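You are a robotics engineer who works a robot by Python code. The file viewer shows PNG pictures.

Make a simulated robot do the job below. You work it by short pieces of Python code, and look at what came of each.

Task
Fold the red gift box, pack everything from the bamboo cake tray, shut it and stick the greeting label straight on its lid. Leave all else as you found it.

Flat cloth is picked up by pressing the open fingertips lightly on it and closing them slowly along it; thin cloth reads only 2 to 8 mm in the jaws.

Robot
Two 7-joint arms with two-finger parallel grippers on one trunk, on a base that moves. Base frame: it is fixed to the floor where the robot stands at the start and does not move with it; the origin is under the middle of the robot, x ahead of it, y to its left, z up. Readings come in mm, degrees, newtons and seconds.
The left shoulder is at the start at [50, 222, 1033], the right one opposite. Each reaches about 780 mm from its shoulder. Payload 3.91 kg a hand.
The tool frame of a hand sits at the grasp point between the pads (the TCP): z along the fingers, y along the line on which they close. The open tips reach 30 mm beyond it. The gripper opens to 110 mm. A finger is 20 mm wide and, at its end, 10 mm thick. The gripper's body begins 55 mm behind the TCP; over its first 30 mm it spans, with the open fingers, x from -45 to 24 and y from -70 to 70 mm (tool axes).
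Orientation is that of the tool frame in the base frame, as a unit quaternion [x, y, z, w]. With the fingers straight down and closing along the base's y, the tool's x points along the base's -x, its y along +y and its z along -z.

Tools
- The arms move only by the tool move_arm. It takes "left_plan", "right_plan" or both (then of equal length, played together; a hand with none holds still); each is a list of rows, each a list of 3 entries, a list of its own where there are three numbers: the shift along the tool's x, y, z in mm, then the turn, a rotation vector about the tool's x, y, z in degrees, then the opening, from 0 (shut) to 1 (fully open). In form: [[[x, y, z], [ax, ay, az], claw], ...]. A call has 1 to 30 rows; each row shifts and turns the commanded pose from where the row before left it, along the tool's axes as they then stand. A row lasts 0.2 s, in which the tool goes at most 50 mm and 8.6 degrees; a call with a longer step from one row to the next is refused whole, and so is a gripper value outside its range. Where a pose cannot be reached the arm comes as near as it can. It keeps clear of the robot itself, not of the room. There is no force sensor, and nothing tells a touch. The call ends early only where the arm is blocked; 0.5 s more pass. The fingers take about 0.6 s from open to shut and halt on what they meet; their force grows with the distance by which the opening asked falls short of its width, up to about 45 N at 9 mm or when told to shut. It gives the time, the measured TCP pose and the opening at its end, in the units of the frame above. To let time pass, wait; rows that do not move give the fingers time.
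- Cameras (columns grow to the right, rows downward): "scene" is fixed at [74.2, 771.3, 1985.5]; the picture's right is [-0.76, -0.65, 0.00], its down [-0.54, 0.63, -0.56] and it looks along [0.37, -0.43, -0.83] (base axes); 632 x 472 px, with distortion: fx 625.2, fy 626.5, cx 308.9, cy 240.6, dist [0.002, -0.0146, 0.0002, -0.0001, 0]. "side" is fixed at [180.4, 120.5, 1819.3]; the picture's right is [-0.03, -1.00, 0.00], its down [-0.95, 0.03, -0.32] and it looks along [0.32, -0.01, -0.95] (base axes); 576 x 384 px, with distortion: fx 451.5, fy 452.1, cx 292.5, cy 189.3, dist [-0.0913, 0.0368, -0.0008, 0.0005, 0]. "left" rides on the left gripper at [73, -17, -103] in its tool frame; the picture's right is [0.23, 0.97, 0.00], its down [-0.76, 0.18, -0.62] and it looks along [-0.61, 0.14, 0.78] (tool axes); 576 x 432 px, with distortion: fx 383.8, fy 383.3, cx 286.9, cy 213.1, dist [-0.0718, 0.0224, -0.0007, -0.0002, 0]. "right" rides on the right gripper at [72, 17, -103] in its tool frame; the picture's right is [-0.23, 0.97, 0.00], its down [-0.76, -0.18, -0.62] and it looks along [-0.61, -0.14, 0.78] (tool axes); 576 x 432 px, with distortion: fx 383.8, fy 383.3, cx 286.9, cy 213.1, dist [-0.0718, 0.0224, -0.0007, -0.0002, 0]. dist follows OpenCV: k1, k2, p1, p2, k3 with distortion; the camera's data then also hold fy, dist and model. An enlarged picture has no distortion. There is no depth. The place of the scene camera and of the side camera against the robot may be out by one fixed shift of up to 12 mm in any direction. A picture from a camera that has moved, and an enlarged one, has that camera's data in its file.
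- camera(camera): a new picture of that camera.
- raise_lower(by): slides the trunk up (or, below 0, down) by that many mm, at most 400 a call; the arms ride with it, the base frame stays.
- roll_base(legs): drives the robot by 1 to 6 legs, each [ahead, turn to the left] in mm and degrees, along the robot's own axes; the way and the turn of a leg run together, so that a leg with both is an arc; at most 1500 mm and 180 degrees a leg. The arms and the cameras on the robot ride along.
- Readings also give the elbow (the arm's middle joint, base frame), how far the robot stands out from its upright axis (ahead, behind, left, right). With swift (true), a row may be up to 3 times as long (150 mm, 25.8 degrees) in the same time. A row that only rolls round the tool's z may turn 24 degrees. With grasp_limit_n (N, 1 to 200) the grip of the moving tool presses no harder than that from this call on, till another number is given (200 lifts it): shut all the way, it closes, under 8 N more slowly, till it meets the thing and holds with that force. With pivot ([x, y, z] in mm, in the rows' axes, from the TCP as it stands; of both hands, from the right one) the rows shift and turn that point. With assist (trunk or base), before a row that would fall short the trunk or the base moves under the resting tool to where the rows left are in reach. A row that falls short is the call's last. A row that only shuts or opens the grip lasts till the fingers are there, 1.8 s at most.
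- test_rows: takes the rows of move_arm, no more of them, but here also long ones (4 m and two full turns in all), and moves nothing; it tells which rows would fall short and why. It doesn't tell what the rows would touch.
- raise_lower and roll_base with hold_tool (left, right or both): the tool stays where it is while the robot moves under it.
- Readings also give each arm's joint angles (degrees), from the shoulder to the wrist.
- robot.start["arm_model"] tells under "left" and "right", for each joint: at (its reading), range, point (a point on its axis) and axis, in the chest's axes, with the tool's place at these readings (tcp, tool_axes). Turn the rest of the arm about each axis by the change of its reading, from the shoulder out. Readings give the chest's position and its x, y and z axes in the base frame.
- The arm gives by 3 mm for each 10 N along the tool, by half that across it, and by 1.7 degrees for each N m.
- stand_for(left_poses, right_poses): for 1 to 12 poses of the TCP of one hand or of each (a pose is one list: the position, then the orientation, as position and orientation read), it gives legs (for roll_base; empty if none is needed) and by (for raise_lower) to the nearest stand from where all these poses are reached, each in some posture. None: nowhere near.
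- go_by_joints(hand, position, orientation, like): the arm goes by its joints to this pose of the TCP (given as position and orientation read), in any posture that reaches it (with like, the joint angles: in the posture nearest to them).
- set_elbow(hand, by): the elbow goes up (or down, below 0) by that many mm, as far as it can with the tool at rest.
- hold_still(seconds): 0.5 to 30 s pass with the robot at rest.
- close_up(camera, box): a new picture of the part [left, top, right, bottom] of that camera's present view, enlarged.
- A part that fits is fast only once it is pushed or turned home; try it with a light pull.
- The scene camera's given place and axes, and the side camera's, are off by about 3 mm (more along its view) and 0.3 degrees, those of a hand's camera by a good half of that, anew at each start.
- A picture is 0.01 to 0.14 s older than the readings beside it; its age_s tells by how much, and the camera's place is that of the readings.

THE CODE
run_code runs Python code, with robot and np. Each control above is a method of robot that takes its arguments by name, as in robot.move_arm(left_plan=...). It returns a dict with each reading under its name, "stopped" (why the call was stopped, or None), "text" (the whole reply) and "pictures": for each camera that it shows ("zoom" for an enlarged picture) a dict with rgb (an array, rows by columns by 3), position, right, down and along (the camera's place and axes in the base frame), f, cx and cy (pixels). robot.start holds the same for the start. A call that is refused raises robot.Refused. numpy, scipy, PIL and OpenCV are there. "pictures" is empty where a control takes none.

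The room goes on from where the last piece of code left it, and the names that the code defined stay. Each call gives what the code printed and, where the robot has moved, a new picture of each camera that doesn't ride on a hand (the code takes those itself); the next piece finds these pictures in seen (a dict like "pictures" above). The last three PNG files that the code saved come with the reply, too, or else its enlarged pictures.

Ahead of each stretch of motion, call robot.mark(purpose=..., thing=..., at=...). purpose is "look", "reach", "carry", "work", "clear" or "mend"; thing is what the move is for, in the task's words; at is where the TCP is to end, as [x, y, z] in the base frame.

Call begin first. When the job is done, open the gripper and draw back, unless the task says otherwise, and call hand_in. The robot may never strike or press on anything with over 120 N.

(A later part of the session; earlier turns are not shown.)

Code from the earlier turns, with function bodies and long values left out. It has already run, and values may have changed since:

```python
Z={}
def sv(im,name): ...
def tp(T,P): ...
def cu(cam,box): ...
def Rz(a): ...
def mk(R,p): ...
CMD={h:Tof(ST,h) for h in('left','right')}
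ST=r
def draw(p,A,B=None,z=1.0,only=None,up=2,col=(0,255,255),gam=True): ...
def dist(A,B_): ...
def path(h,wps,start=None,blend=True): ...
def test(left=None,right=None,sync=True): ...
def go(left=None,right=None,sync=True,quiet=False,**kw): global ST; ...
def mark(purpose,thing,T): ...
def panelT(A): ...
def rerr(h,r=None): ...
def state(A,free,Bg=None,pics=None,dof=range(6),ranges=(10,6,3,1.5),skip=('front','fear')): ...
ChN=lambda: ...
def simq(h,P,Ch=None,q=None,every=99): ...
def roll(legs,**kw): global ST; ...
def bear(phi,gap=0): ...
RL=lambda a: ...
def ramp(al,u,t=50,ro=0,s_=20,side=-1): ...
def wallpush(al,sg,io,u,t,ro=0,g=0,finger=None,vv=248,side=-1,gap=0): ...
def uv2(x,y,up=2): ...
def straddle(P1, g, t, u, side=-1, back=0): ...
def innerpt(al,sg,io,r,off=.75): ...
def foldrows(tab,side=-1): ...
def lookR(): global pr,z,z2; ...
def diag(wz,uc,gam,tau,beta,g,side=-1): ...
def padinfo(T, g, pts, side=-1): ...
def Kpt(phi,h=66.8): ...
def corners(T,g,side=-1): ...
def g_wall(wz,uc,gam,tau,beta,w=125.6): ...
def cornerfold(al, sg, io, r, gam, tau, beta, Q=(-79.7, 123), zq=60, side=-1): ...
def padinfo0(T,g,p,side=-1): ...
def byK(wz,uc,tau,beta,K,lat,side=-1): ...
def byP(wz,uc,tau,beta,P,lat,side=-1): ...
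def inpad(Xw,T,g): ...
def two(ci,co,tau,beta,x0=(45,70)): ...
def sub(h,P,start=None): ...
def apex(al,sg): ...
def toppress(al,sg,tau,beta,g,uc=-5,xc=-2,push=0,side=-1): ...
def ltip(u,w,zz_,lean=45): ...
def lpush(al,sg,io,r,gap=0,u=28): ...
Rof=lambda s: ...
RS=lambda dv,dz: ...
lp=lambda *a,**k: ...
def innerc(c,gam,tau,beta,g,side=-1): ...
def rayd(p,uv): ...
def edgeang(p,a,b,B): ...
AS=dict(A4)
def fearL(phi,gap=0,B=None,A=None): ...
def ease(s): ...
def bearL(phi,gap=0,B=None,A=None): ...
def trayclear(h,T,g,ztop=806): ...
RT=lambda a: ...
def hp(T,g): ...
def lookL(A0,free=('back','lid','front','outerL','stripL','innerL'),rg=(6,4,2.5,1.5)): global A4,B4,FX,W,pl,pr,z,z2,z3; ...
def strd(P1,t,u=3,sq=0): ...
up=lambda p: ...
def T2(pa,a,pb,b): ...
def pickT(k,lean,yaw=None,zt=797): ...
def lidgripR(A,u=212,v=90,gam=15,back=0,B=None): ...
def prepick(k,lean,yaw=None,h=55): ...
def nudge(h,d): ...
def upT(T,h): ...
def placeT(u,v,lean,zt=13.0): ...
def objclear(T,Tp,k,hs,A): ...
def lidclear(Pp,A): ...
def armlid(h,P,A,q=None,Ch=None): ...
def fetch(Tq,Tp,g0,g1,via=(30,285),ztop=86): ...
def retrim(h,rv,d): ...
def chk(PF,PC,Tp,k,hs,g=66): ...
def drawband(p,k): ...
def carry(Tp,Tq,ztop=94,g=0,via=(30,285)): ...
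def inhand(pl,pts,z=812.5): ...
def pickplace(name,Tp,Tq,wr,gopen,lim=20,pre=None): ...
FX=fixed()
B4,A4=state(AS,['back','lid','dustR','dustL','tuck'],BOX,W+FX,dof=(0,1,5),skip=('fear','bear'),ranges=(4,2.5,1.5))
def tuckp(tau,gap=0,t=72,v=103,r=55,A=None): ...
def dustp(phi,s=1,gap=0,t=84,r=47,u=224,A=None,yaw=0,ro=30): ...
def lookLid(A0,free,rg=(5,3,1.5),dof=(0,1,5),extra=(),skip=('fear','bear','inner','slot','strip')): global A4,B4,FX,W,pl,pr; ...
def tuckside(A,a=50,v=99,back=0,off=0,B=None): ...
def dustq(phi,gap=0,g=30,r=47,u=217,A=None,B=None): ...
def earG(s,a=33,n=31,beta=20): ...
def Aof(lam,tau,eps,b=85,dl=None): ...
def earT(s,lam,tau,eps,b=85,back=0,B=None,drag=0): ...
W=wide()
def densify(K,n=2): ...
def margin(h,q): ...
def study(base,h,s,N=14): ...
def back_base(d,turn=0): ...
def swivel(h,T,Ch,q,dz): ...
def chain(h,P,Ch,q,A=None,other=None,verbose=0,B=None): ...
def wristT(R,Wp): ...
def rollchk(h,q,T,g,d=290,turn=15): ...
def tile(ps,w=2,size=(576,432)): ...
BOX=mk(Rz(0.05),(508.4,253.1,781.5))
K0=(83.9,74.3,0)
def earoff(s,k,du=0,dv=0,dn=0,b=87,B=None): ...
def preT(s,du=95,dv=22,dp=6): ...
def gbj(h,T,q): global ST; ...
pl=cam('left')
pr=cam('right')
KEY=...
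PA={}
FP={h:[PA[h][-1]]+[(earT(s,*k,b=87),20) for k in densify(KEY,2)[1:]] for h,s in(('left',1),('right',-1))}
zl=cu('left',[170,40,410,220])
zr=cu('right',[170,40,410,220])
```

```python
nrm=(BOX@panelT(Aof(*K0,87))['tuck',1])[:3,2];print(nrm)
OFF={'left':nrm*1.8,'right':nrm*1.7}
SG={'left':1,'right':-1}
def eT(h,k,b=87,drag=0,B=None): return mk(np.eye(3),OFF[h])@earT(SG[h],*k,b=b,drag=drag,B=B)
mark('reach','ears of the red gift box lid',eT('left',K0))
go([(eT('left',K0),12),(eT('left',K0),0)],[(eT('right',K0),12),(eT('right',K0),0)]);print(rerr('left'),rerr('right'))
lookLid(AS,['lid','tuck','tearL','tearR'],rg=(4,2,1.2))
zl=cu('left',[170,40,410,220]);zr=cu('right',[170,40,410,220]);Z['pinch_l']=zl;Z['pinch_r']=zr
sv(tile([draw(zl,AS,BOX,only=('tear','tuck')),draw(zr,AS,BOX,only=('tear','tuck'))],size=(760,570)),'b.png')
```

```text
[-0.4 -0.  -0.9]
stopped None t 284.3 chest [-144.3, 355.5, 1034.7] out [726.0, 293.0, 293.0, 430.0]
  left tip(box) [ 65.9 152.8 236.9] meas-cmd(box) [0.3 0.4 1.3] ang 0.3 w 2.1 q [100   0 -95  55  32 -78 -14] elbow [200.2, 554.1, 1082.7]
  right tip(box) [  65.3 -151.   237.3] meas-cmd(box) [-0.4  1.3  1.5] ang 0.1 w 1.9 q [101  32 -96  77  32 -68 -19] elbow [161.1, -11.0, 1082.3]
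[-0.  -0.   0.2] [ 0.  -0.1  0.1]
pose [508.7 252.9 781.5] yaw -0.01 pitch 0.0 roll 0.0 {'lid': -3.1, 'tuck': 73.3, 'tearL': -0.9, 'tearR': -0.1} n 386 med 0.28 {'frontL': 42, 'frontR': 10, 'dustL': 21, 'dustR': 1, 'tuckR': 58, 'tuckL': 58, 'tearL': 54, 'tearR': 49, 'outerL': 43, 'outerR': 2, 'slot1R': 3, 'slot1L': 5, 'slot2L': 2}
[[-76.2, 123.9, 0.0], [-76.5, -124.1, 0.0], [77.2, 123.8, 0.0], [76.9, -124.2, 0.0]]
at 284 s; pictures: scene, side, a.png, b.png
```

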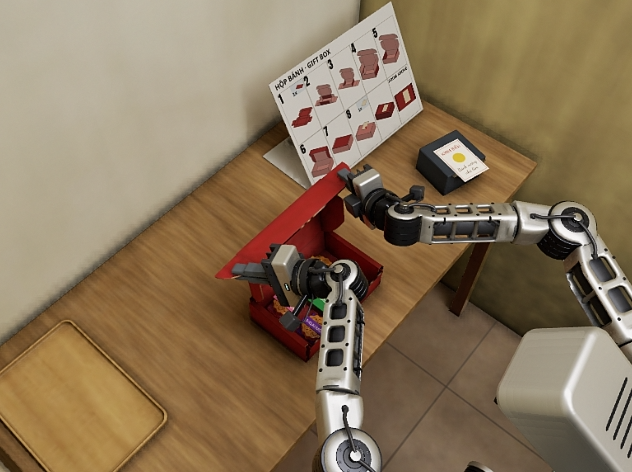

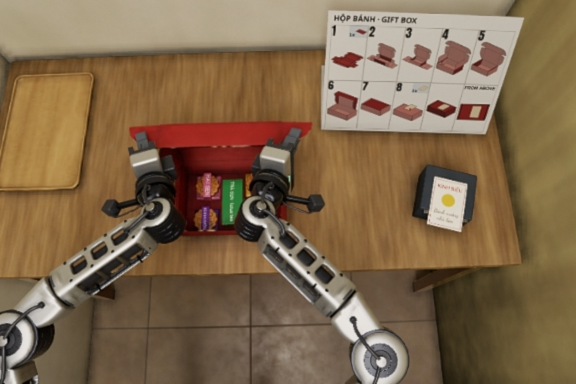

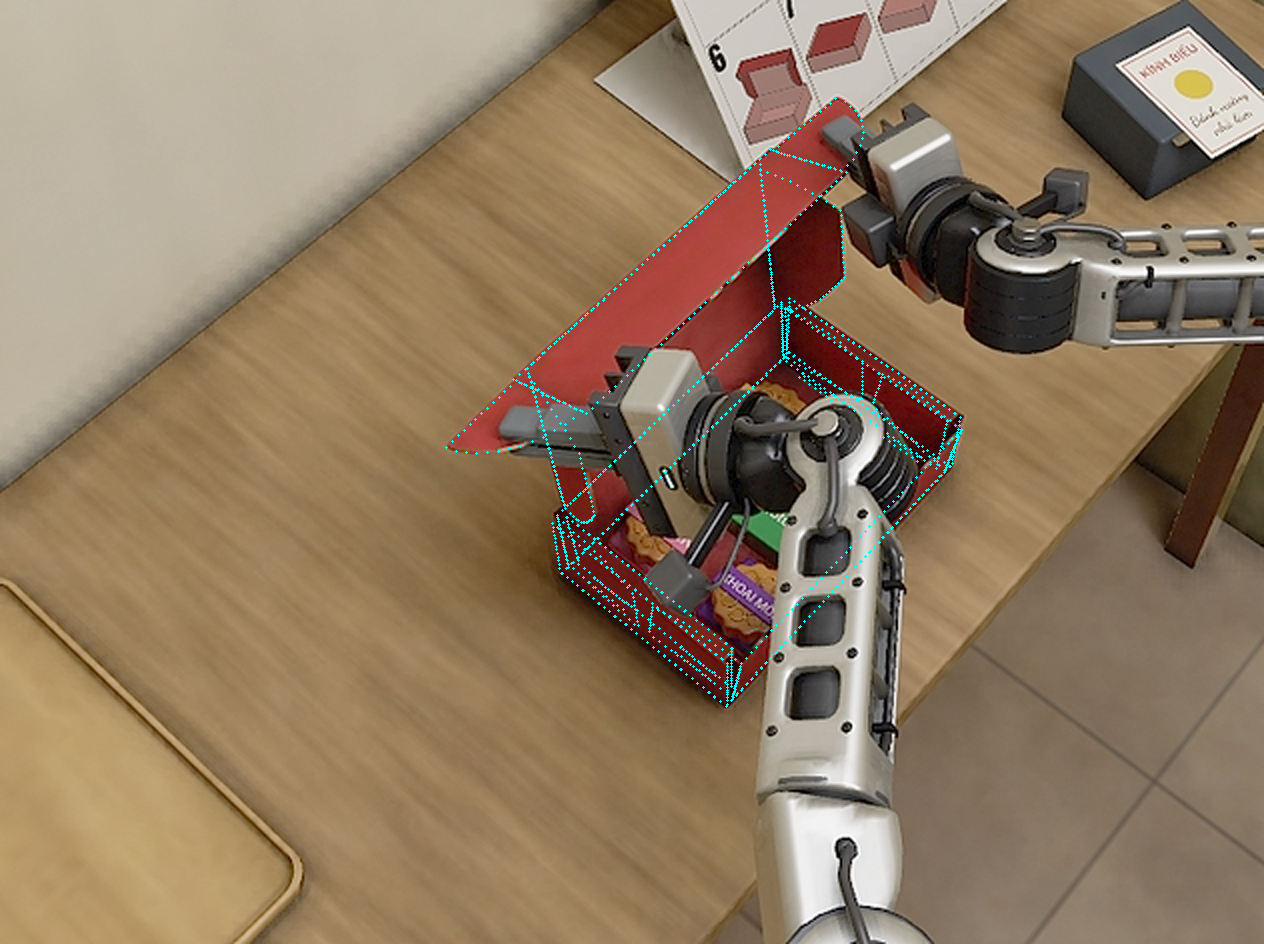

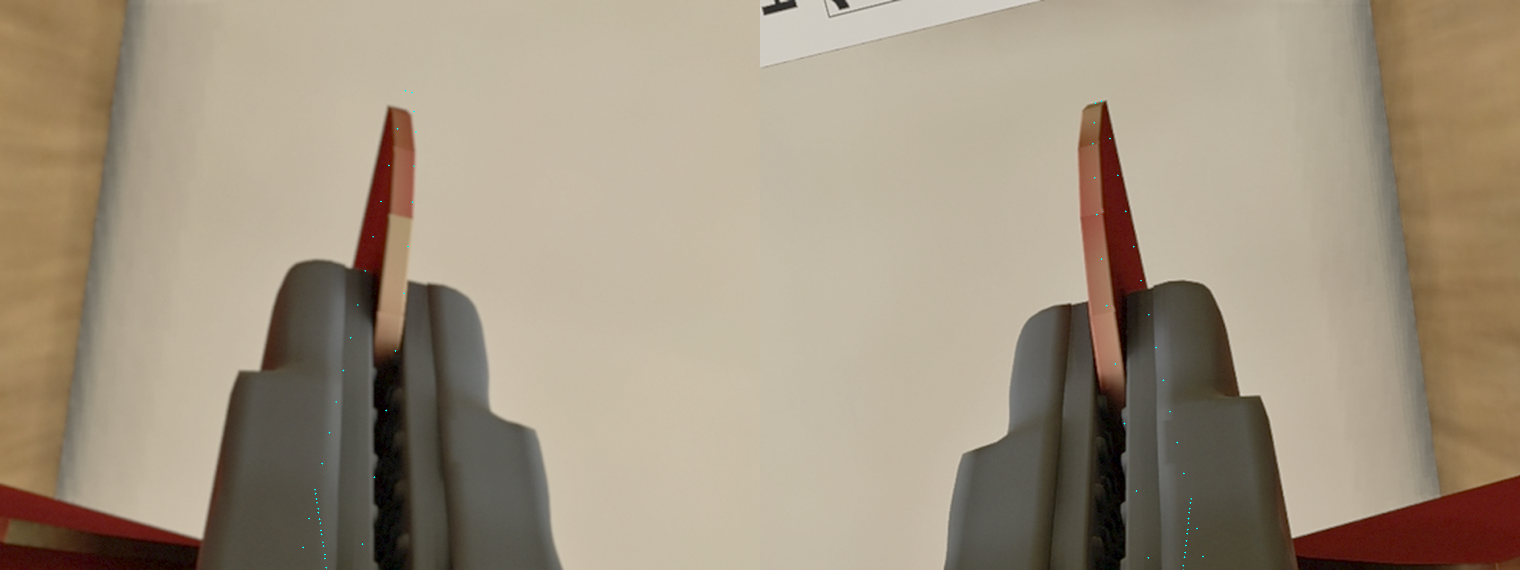

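```python
from scipy.interpolate import PchipInterpolator
def seg(keys,n,b=87,drag=(0,0),B=None):
    K=np.array(keys,float);d=np.r_[0,np.cumsum(np.sqrt(np.diff(K[:,0])**2*1.5+np.diff(K[:,0]+K[:,1])**2+np.diff(K[:,2])**2))]
    f=PchipInterpolator(d/d[-1],K);ts=np.arange(1,n+1)/n;ks=f(ts)
    P={h:[(eT(h,k,b=b,drag=drag[0]+(drag[1]-drag[0])*t,B=B),0) for k,t in zip(ks,ts)] for h in SG}
    a=[CMD['left']]+[p[0] for p in P['left']];print('max step',np.max([dist(x,y) for x,y in zip(a[:-1],a[1:])],axis=0))
    return P,ks
P,ks=seg(KEY[:4],14)
mark('work','ears of the red gift box lid',P['left'][-1][0])
go(P['left'],P['right']);print(rerr('left'),rerr('right'))
lookLid(Aof(*KEY[3],87,dl=90),['back','lid','tuck','tearL','tearR'],rg=(5,3,1.5),dof=(0,1,2,4,5))
sv(tile([draw(pl,A4,B4),draw(pr,A4,B4)],size=(760,570)),'c.png')
```

```text
max step [5.2 6.7]
stopped None t 287.4 chest [-143.3, 356.1, 1037.4] out [675.0, 293.0, 339.0, 491.0]
  left tip(box) [ 18.4 121.8 191.5] meas-cmd(box) [ 0.4  0.5 -1.2] ang 0.1 w 2.1 q [ 80  13 -73  84  17 -76  68] elbow [199.7, 626.7, 994.7]
  right tip(box) [  18.  -121.3  195.5] meas-cmd(box) [-0.1  0.   2.4] ang 0.6 w 1.9 q [ 79  45 -70  97  29 -59  59] elbow [122.9, -66.9, 1000.5]
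[-0.  0. -0.] [ 0.  -0.6 -0. ]
pose [508.3 253.7 782.8] yaw 0.03 pitch -0.5 roll -0.0 {'back': 90.3, 'lid': 7.6, 'tuck': 78.7, 'tearL': 88.8, 'tearR': 32.8} n 323 med 0.21 {'frontL': 10, 'frontR': 25, 'dustL': 19, 'tuckL': 98, 'tuckR': 83, 'tearL': 14, 'tearR': 2, 'outerR': 2, 'outerL': 52, 'slot2L': 1}
[[-76.7, 124.6, 0.7], [-76.8, -123.4, 0.7], [76.7, 124.5, 1.9], [76.6, -123.5, 1.9]]
at 287 s; pictures: scene, side, a.png, b.png, c.png
```

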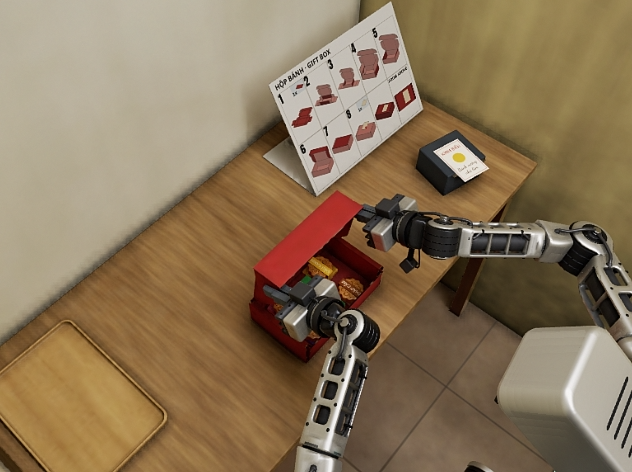

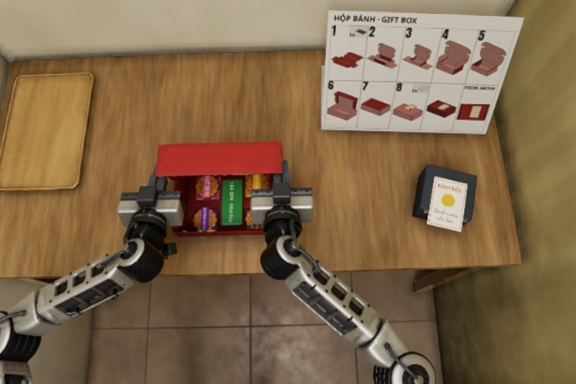

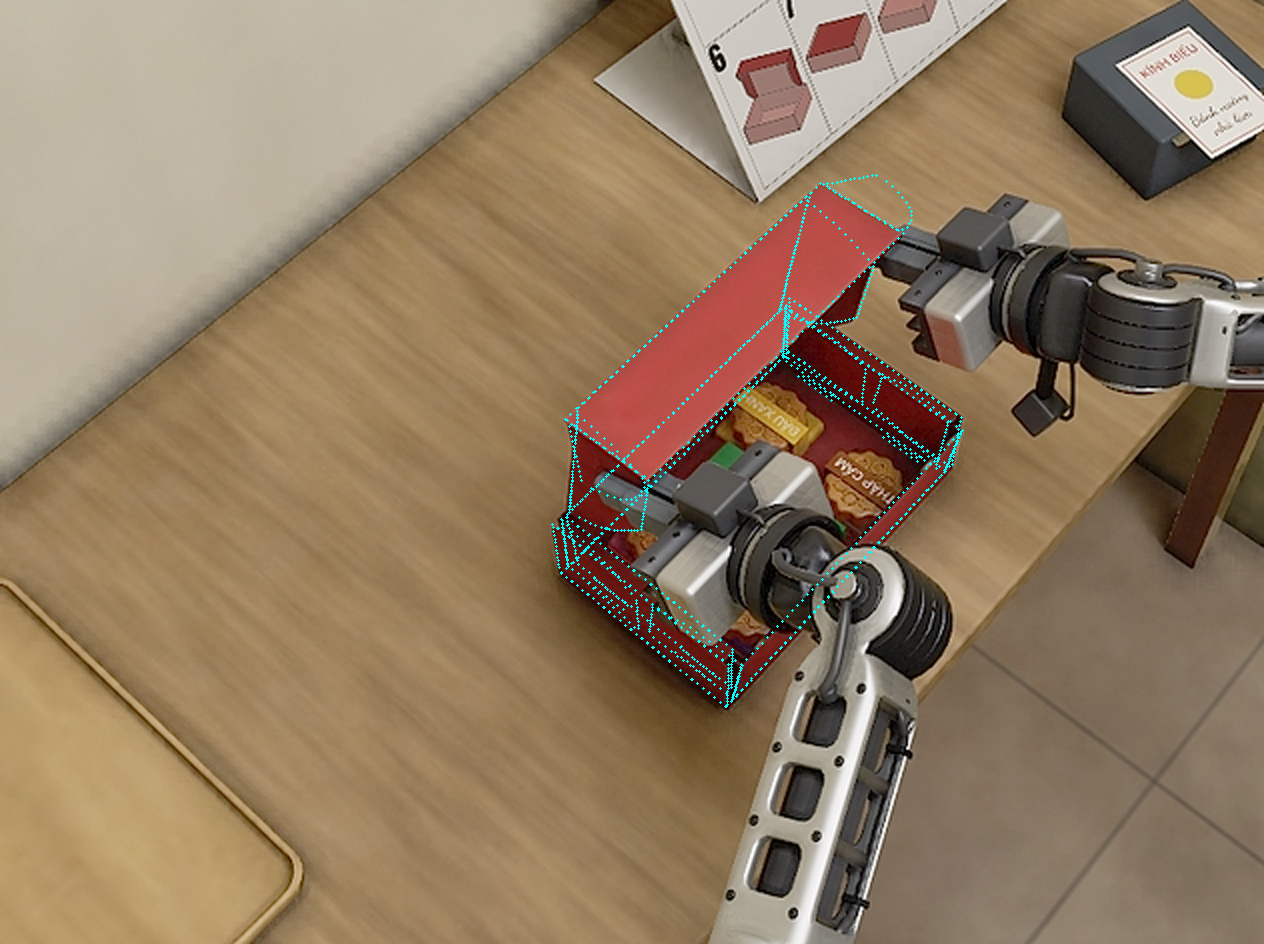

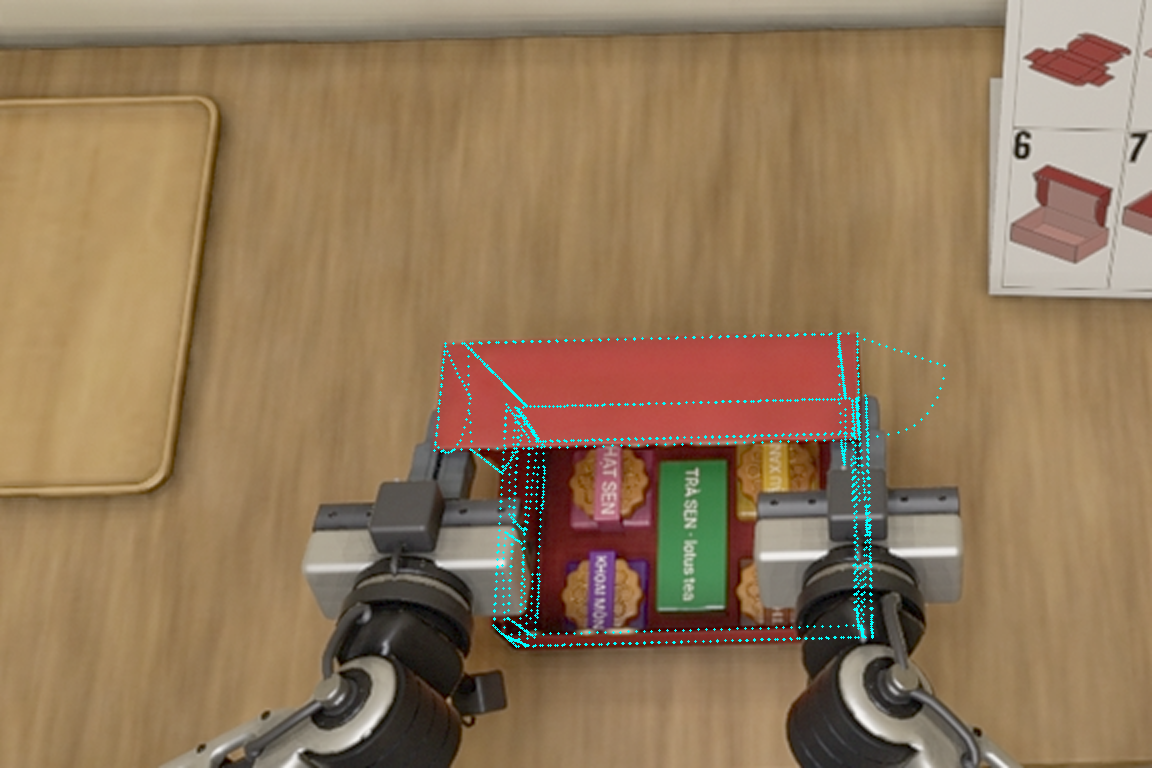

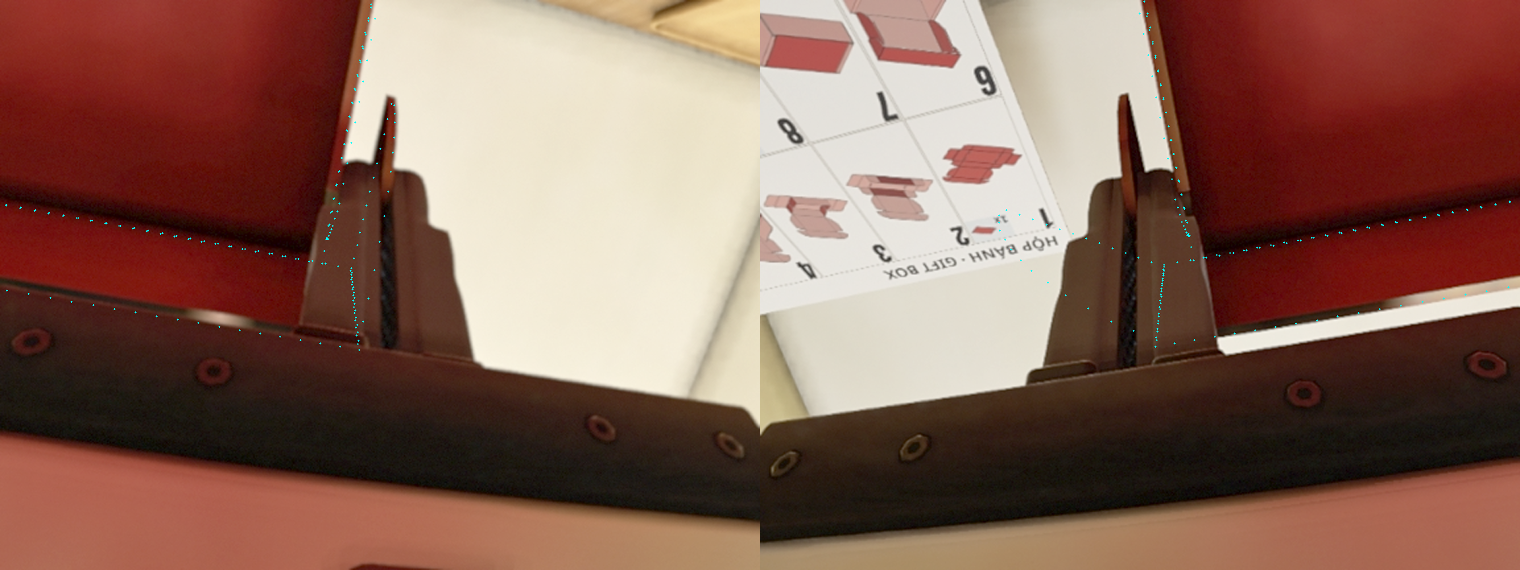

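```python
A1=Aof(*KEY[3],87,dl=90)
for dof in((0,1,5),(0,1,2,4,5),range(6)):
    B4,A4=state(A1,['back','lid','tuck'],BOX,W+FX,dof=dof,skip=('fear','bear','inner','slot','strip'),ranges=(4,2,1.2))
zl2=cu('left',[170,40,410,220]);zr2=cu('right',[170,40,410,220])
c1=cu('scene',[235,280,285,330]);c0=Z['free_FX'][0]
sv(tile([zl2,zr2,Z['pinch_l'],Z['pinch_r']]),'a.png')
sv(tile([FX[0],c0],size=(760,570)),'b.png')
```

```text
pose [508.  253.7 781.5] yaw 0.02 pitch 0.0 roll 0.0 {'back': 88.7, 'lid': 10.2, 'tuck': 78.5} n 385 med 0.26 {'frontL': 45, 'frontR': 50, 'dustL': 20, 'tuckL': 99, 'tuckR': 82, 'tearL': 10, 'outerR': 2, 'outerL': 49, 'slot1R': 1, 'slot2L': 1}
[[-77.1, 124.6, 0.0], [-77.2, -123.4, 0.0], [76.3, 124.5, 0.0], [76.2, -123.5, 0.0]]
pose [508.8 253.7 785.6] yaw 0.02 pitch -1.3 roll 0.0 {'back': 94.7, 'lid': 0.3, 'tuck': 84.0} n 323 med 0.22 {'frontL': 10, 'frontR': 25, 'dustL': 20, 'tuckL': 99, 'tuckR': 81, 'tearL': 16, 'tearR': 2, 'outerR': 4, 'outerL': 52, 'slot2L': 1}
[[-76.2, 124.7, 2.4], [-76.3, -123.3, 2.4], [77.2, 124.6, 5.8], [77.0, -123.4, 5.8]]
pose [508.6 253.8 781.4] yaw 0.17 pitch -0.4 roll 0.5 {'back': 92.1, 'lid': 4.5, 'tuck': 83.1} n 357 med 0.27 {'frontL': 16, 'frontR': 49, 'dustL': 20, 'tuckL': 98, 'tuckR': 82, 'tearL': 20, 'outerR': 3, 'outerL': 48, 'slot1R': 1, 'slot2L': 1}
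[[-76.8, 124.5, 0.4], [-76.2, -123.4, -1.6], [76.6, 124.9, 1.4], [77.2, -123.1, -0.6]]
at 287 s; pictures: a.png, b.png
```

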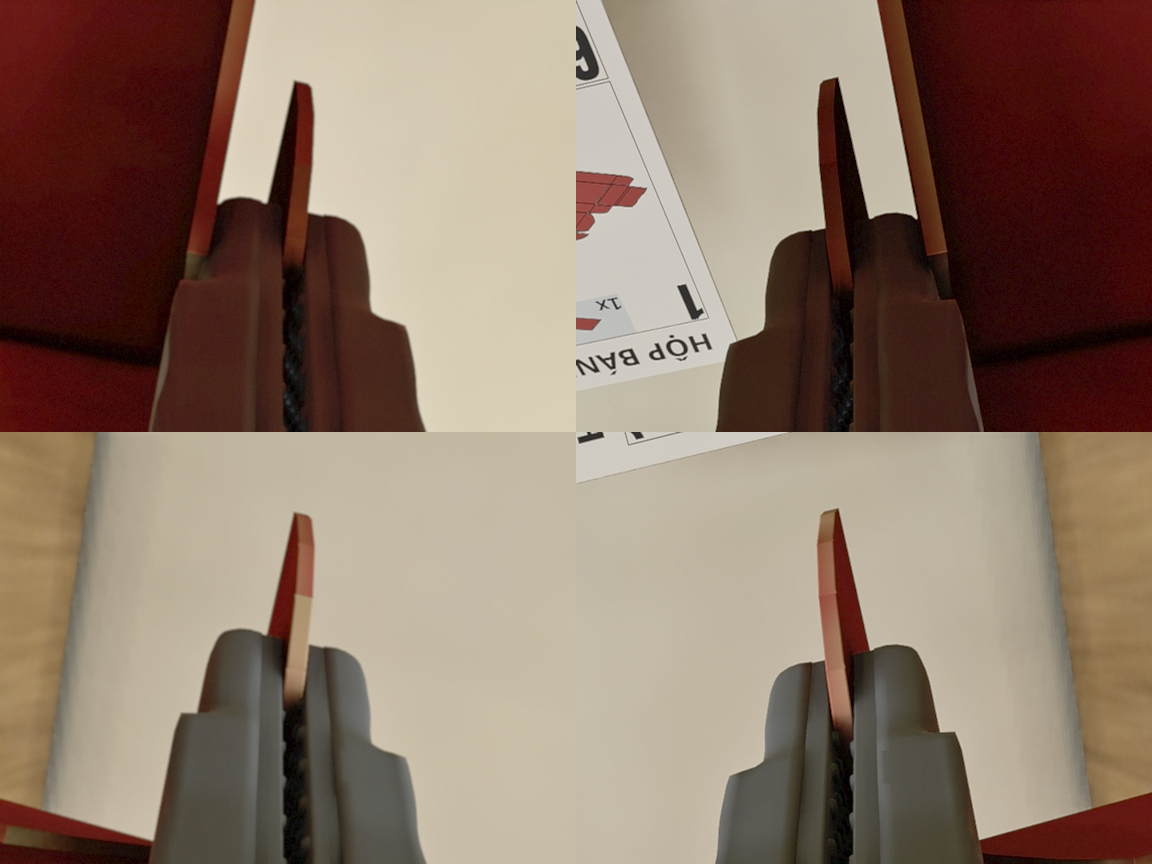

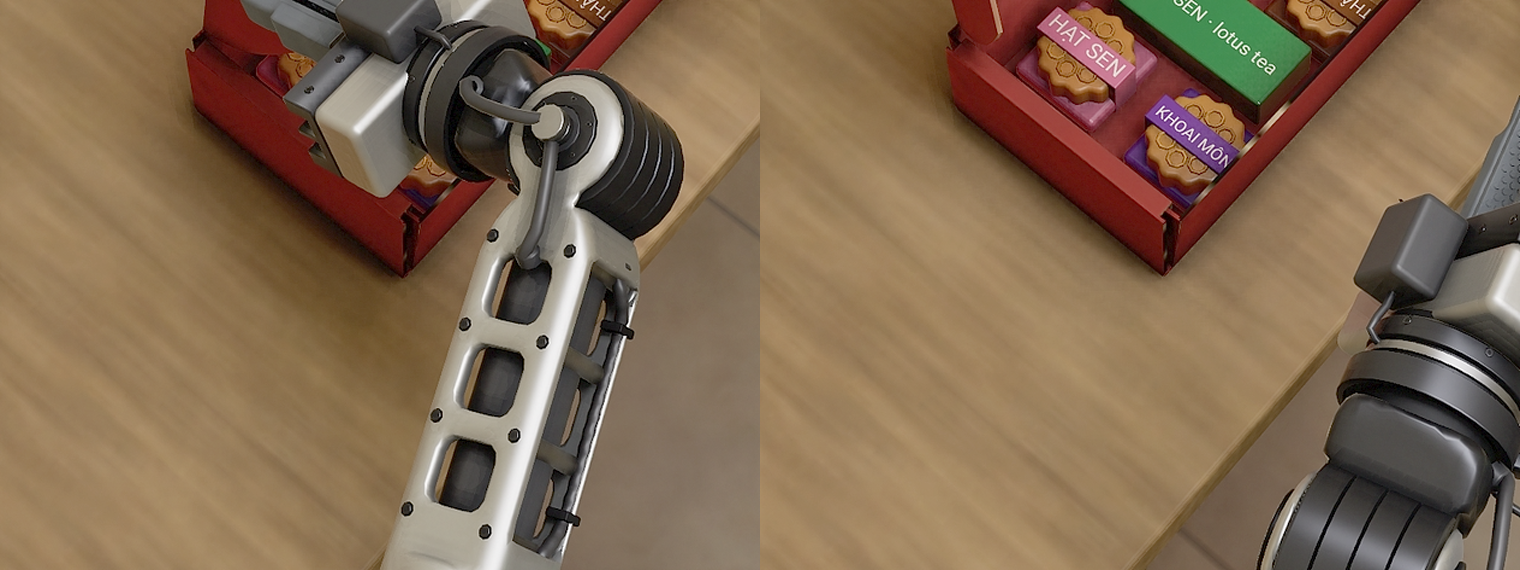

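```python
P,ks=seg(KEY[3:8],9,drag=(0,1.8));print(ks.round(0).tolist())
mark('work','lid of the red gift box',P['left'][-1][0])
go(P['left'],P['right']);print(rerr('left'),rerr('right'))
lookLid(Aof(*KEY[7],88.5,dl=88),['back','lid','tuck'],rg=(5,3,1.5))
B5,A5=state(A4,['back','lid','tuck'],B4,W+FX,dof=(0,1,2,4,5),skip=('fear','bear','inner','slot','strip'),ranges=(4,2,1.2))
sv(tile([draw(pl,A4,B4),draw(pr,A4,B4)],size=(760,570)),'c.png')
```

```text
max step [13.6  7.3]
[[104.0, 76.0, 90.0], [108.0, 75.0, 90.0], [113.0, 74.0, 90.0], [117.0, 73.0, 90.0], [121.0, 72.0, 90.0], [126.0, 70.0, 90.0], [130.0, 67.0, 90.0], [133.0, 60.0, 90.0], [136.0, 50.0, 90.0]]
stopped None t 289.8 chest [-143.3, 355.3, 1033.5] out [591.0, 293.0, 359.0, 526.0]
  left tip(box) [-64.3 120.5 143.1] meas-cmd(box) [-0.3 -0.8  0.7] ang 0.1 w 2.1 q [ 71  19 -80 106  -1 -86  81] elbow [179.2, 653.7, 943.0]
  right tip(box) [ -63.8 -120.2  144.7] meas-cmd(box) [0.  1.2 2. ] ang 0.5 w 1.9 q [ 64  56 -70 120   4 -62  77] elbow [68.6, -105.1, 961.3]
[ 0. -0. -0.] [ 0.1 -0.4 -0.1]
pose [511.5 253.4 781.5] yaw 0.06 pitch 0.0 roll 0.0 {'back': 92.7, 'lid': 43.4, 'tuck': 43.3} n 333 med 0.22 {'frontL': 59, 'frontR': 57, 'dustL': 11, 'tuckL': 82, 'tuckR': 59, 'tearL': 5, 'outerL': 46}
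[[-73.6, 124.3, 0.0], [-73.6, -123.7, 0.0], [79.8, 124.3, 0.0], [79.8, -123.7, 0.0]]
pose [509.1 255.  785.1] yaw 0.06 pitch 0.9 roll -0.0 {'back': 92.8, 'lid': 43.4, 'tuck': 47.7} n 336 med 0.22 {'frontL': 60, 'frontR': 57, 'dustL': 12, 'tuckL': 82, 'tuckR': 59, 'tearL': 8, 'outerL': 44, 'slot1R': 5}
[[-76.0, 125.9, 4.8], [-76.0, -122.1, 4.8], [77.4, 125.9, 2.4], [77.4, -122.1, 2.4]]
at 290 s; pictures: scene, side, a.png, b.png, c.png
```

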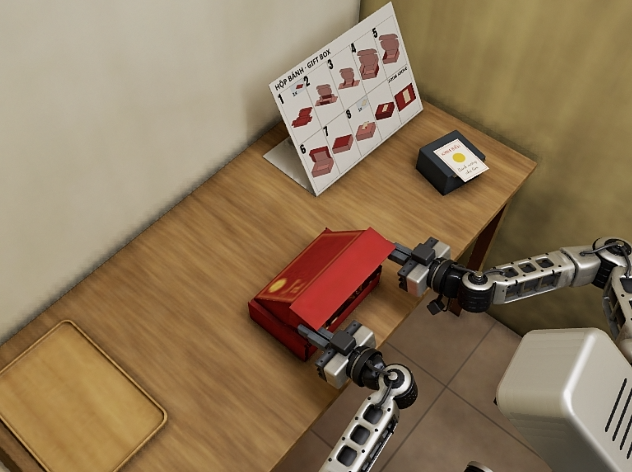

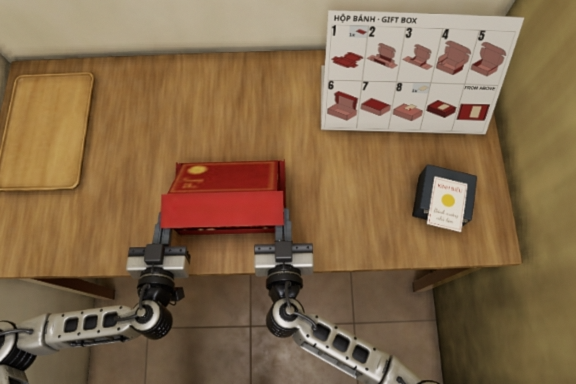

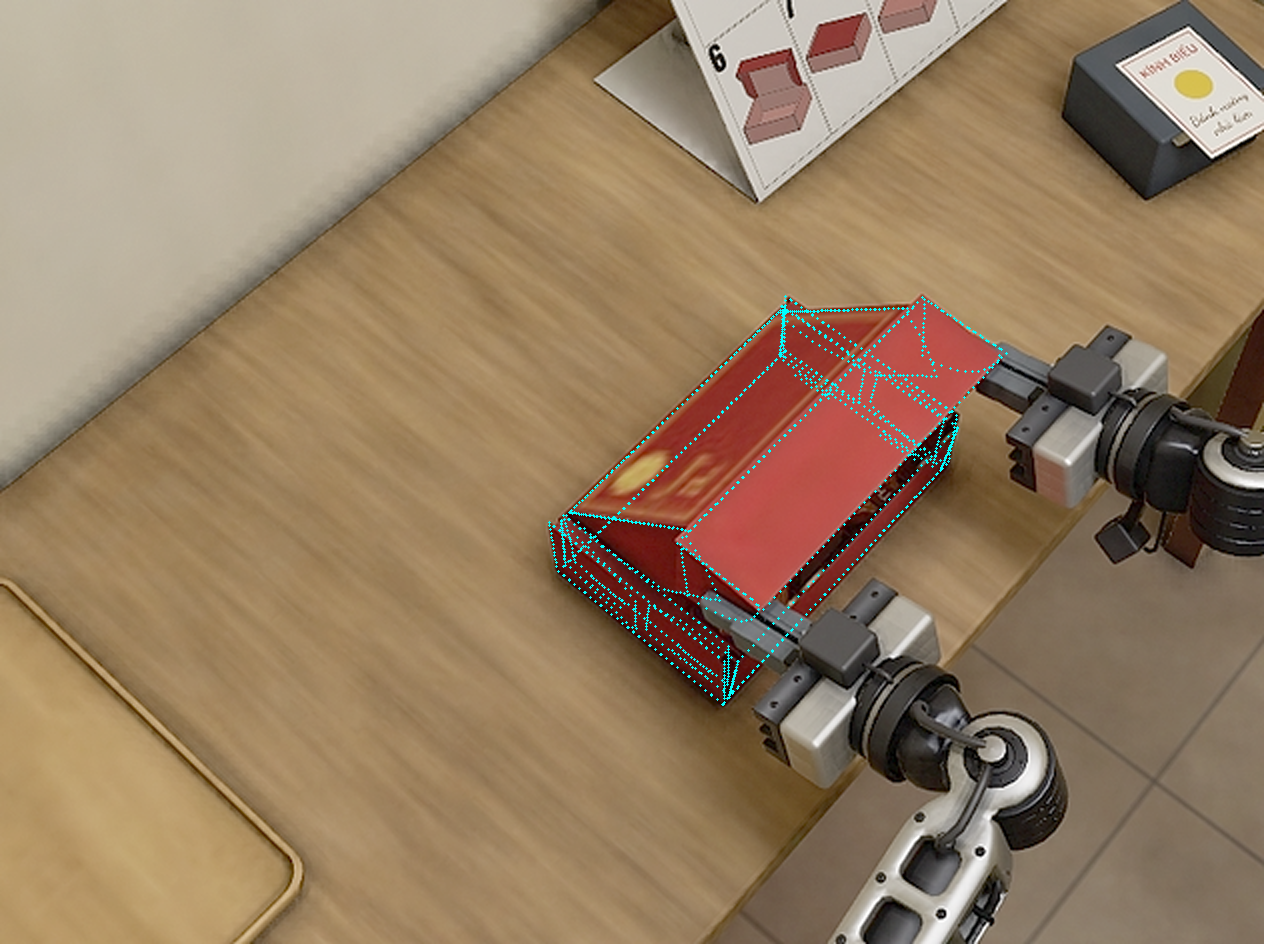

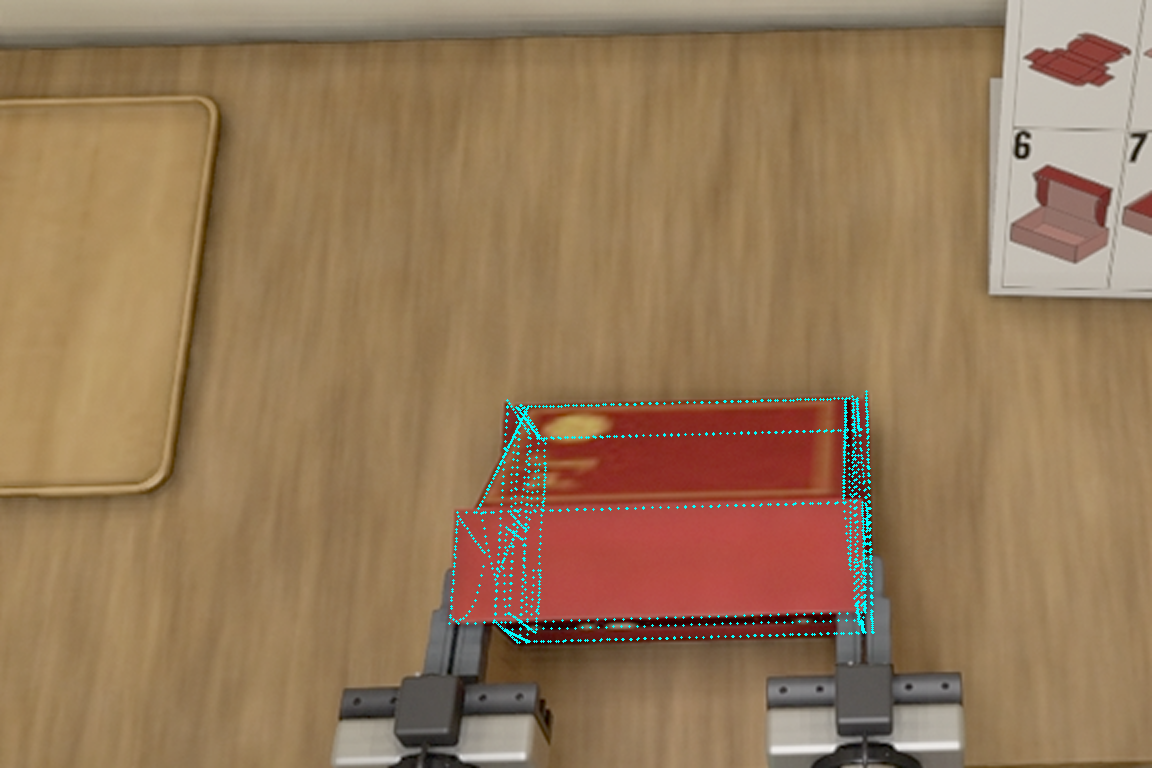

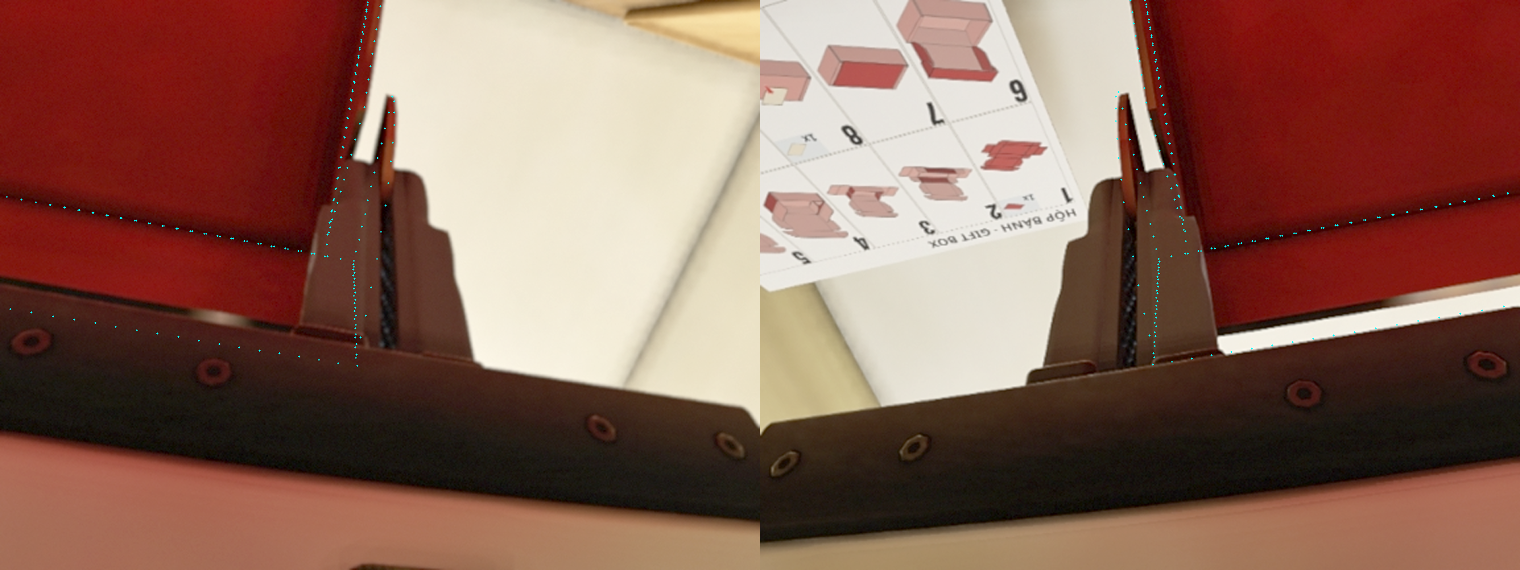

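```python
c1=cu('scene',[243,283,313,353]);c2=cu('side',[255,150,305,200]);c3=cu('side',[155,150,205,200]);c4=cu('scene',[310,215,360,265])
sv(tile([c1,c2,c3,c4],size=(600,560)),'a.png')
A1={**A4,'tuck':186-A4['back']-A4['lid']}
for dof in((0,1,5),(0,1,2,4,5)):
    B5,A5=state(A1,['back','lid'],B4,W+FX+[c1,c2,c3,c4],dof=dof,skip=('fear','bear','inner','slot','strip'),ranges=(3,1.5,1))
    print(tp(B5@panelT(A5)['lid',1],[(146,0,.75),(302,0,.75)]))
print('model crease',tp(mk(np.eye(3),(-1.8,0,0))@BOX@panelT(Aof(*KEY[7],87))['lid',1],[(146,0,.75),(302,0,.75)]))
```

```text
pose [511.5 253.4 781.5] yaw 0.07 pitch 0.0 roll 0.0 {'back': 97.3, 'lid': 36.1} n 367 med 0.27 {'frontL': 61, 'frontR': 57, 'dustL': 22, 'tuckL': 85, 'tuckR': 59, 'tearL': 3, 'outerL': 61}
[[-73.7, 124.2, 0.0], [-73.6, -123.8, 0.0], [79.7, 124.3, 0.0], [79.8, -123.7, 0.0]]
[[579.4 253.5 851. ]
 [472.3 253.3 964.4]]
pose [509.  254.9 784.3] yaw 0.06 pitch 1.1 roll -0.0 {'back': 93.3, 'lid': 42.6} n 366 med 0.27 {'frontL': 61, 'frontR': 57, 'dustL': 19, 'tuckL': 86, 'tuckR': 60, 'tearL': 10, 'outerL': 56, 'slot1R': 10}
[[-76.1, 125.8, 4.2], [-76.0, -122.2, 4.2], [77.3, 125.8, 1.4], [77.3, -122.2, 1.4]]
[[583.  255.  852.9]
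 [473.  254.9 963.5]]
model crease [[586.9 253.2 851.5]
 [474.7 253.1 959.8]]
at 290 s; pictures: a.png
```

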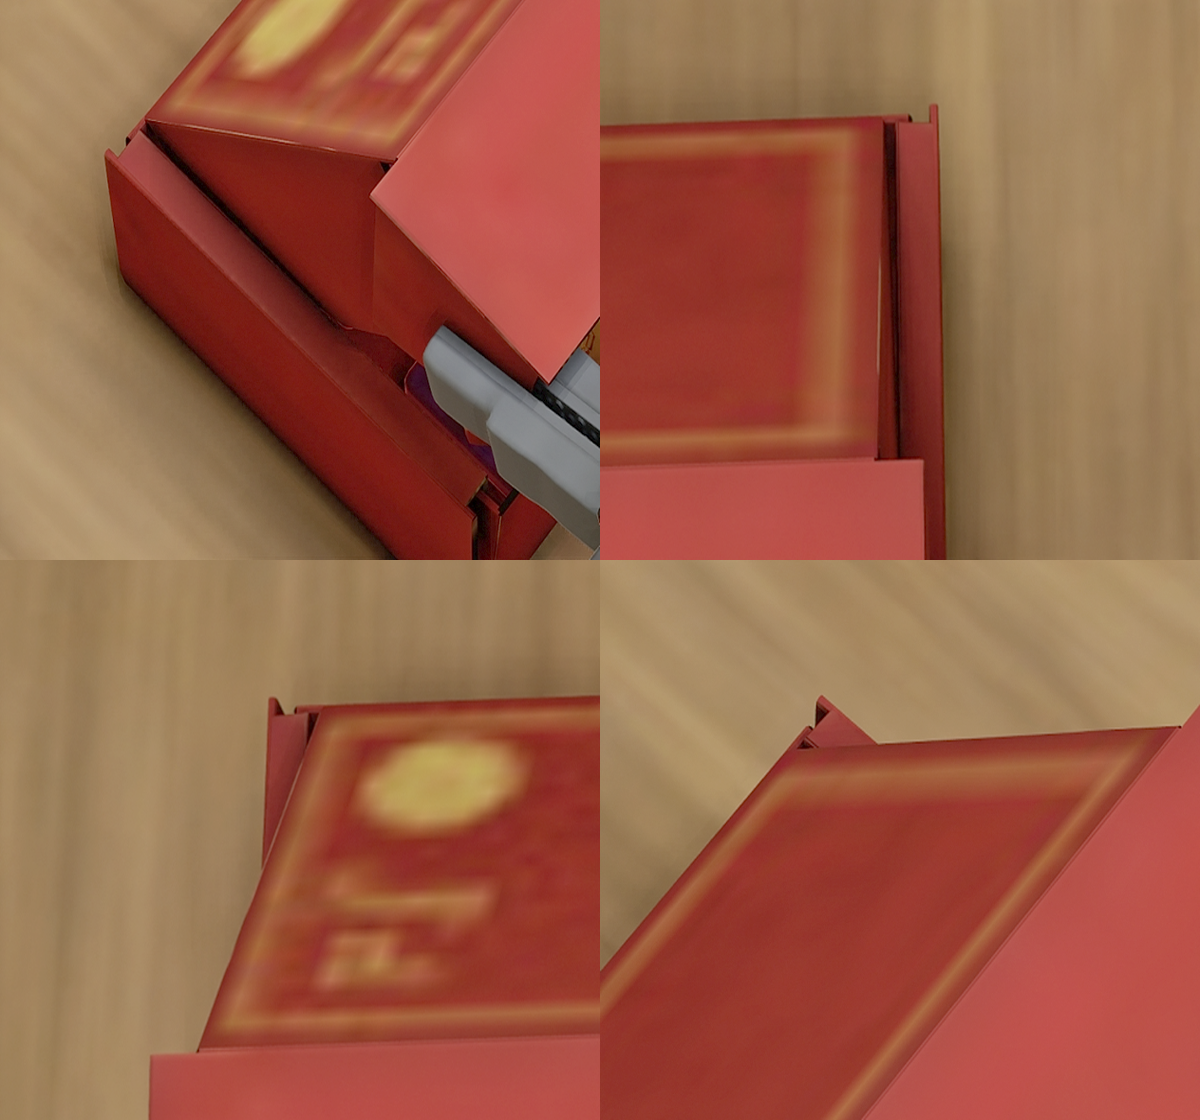

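```python
BOX=mk(Rz(0.05),(511.3,253.2,781.5));AS.update(back=92)
for h in SG: print(h,(eT(h,(135.9,50,90),b=92)[:3,3]-CMD[h][:3,3]).round(2))
K2=[(135.9,50,90),(143,35,90),(152,21,90),(163,10,90),(171,5.5,90),(177,3,90)]
P,ks=seg(K2,10,b=92)
for k in ks[2:]:
    A=Aof(*k,92,dl=88);X=tp(panelT(A)['tear',1],[(304.2,121.3,.75),(308,183.2,.75)]);print(k.round(0),X[:,[0,2]].round(1).tolist())
mark('work','lid of the red gift box',P['left'][-1][0])
go(P['left'],P['right']);print(rerr('left'),rerr('right'))
lookLid(Aof(*K2[-1],92,dl=88),['back','lid'],rg=(4,2,1.2))
sv(tile([draw(pl,A4,B4),draw(pr,A4,B4)],size=(760,570)),'c.png')
```

```text
left [-1.2  0.1  0.3]
right [-1.2  0.1  0.3]
max step [13.8  4.2]
[147.  29.  90.] [[-58.1, 156.2], [-66.8, 94.8]]
[151.  23.  90.] [[-64.1, 146.3], [-75.1, 85.3]]
[155.  17.  90.] [[-69.6, 135.5], [-81.5, 74.7]]
[160.  12.  90.] [[-74.4, 123.9], [-86.4, 63.0]]
[164.   9.  90.] [[-78.2, 112.2], [-89.0, 51.1]]
[169.   7.  90.] [[-80.9, 100.7], [-89.7, 39.4]]
[173.   5.  90.] [[-82.7, 89.4], [-89.2, 27.7]]
[177.   3.  90.] [[-83.7, 78.2], [-87.5, 16.3]]
stopped None t 292.1 chest [-143.1, 355.3, 1033.7] out [544.0, 293.0, 361.0, 531.0]
  left tip(box) [-113.1  122.1   43.9] meas-cmd(box) [ 2.1  0.9 -1.7] ang 0.3 w 2.1 q [ 62  21 -86 109  -7 -89  87] elbow [161.9, 662.9, 902.2]
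  right tip(box) [-116.4 -119.4   47.9] meas-cmd(box) [-1.4  2.   2.1] ang 0.5 w 1.9 q [ 54  59 -77 124  -6 -63  86] elbow [42.3, -114.5, 938.9]
[ 0.  -0.  -0.3] [-0.2 -0.4 -0.2]
pose [510.6 255.  781.5] yaw -0.27 pitch 0.0 roll 0.0 {'back': 91.8, 'lid': 84.3} n 235 med 0.30 {'tuckL': 80, 'tuckR': 74, 'tearL': 18, 'outerL': 48}
[[-76.7, 126.2, 0.0], [-78.1, -121.8, 0.0], [76.7, 125.4, 0.0], [75.3, -122.6, 0.0]]
at 292 s; pictures: scene, side, a.png, b.png, c.png
```

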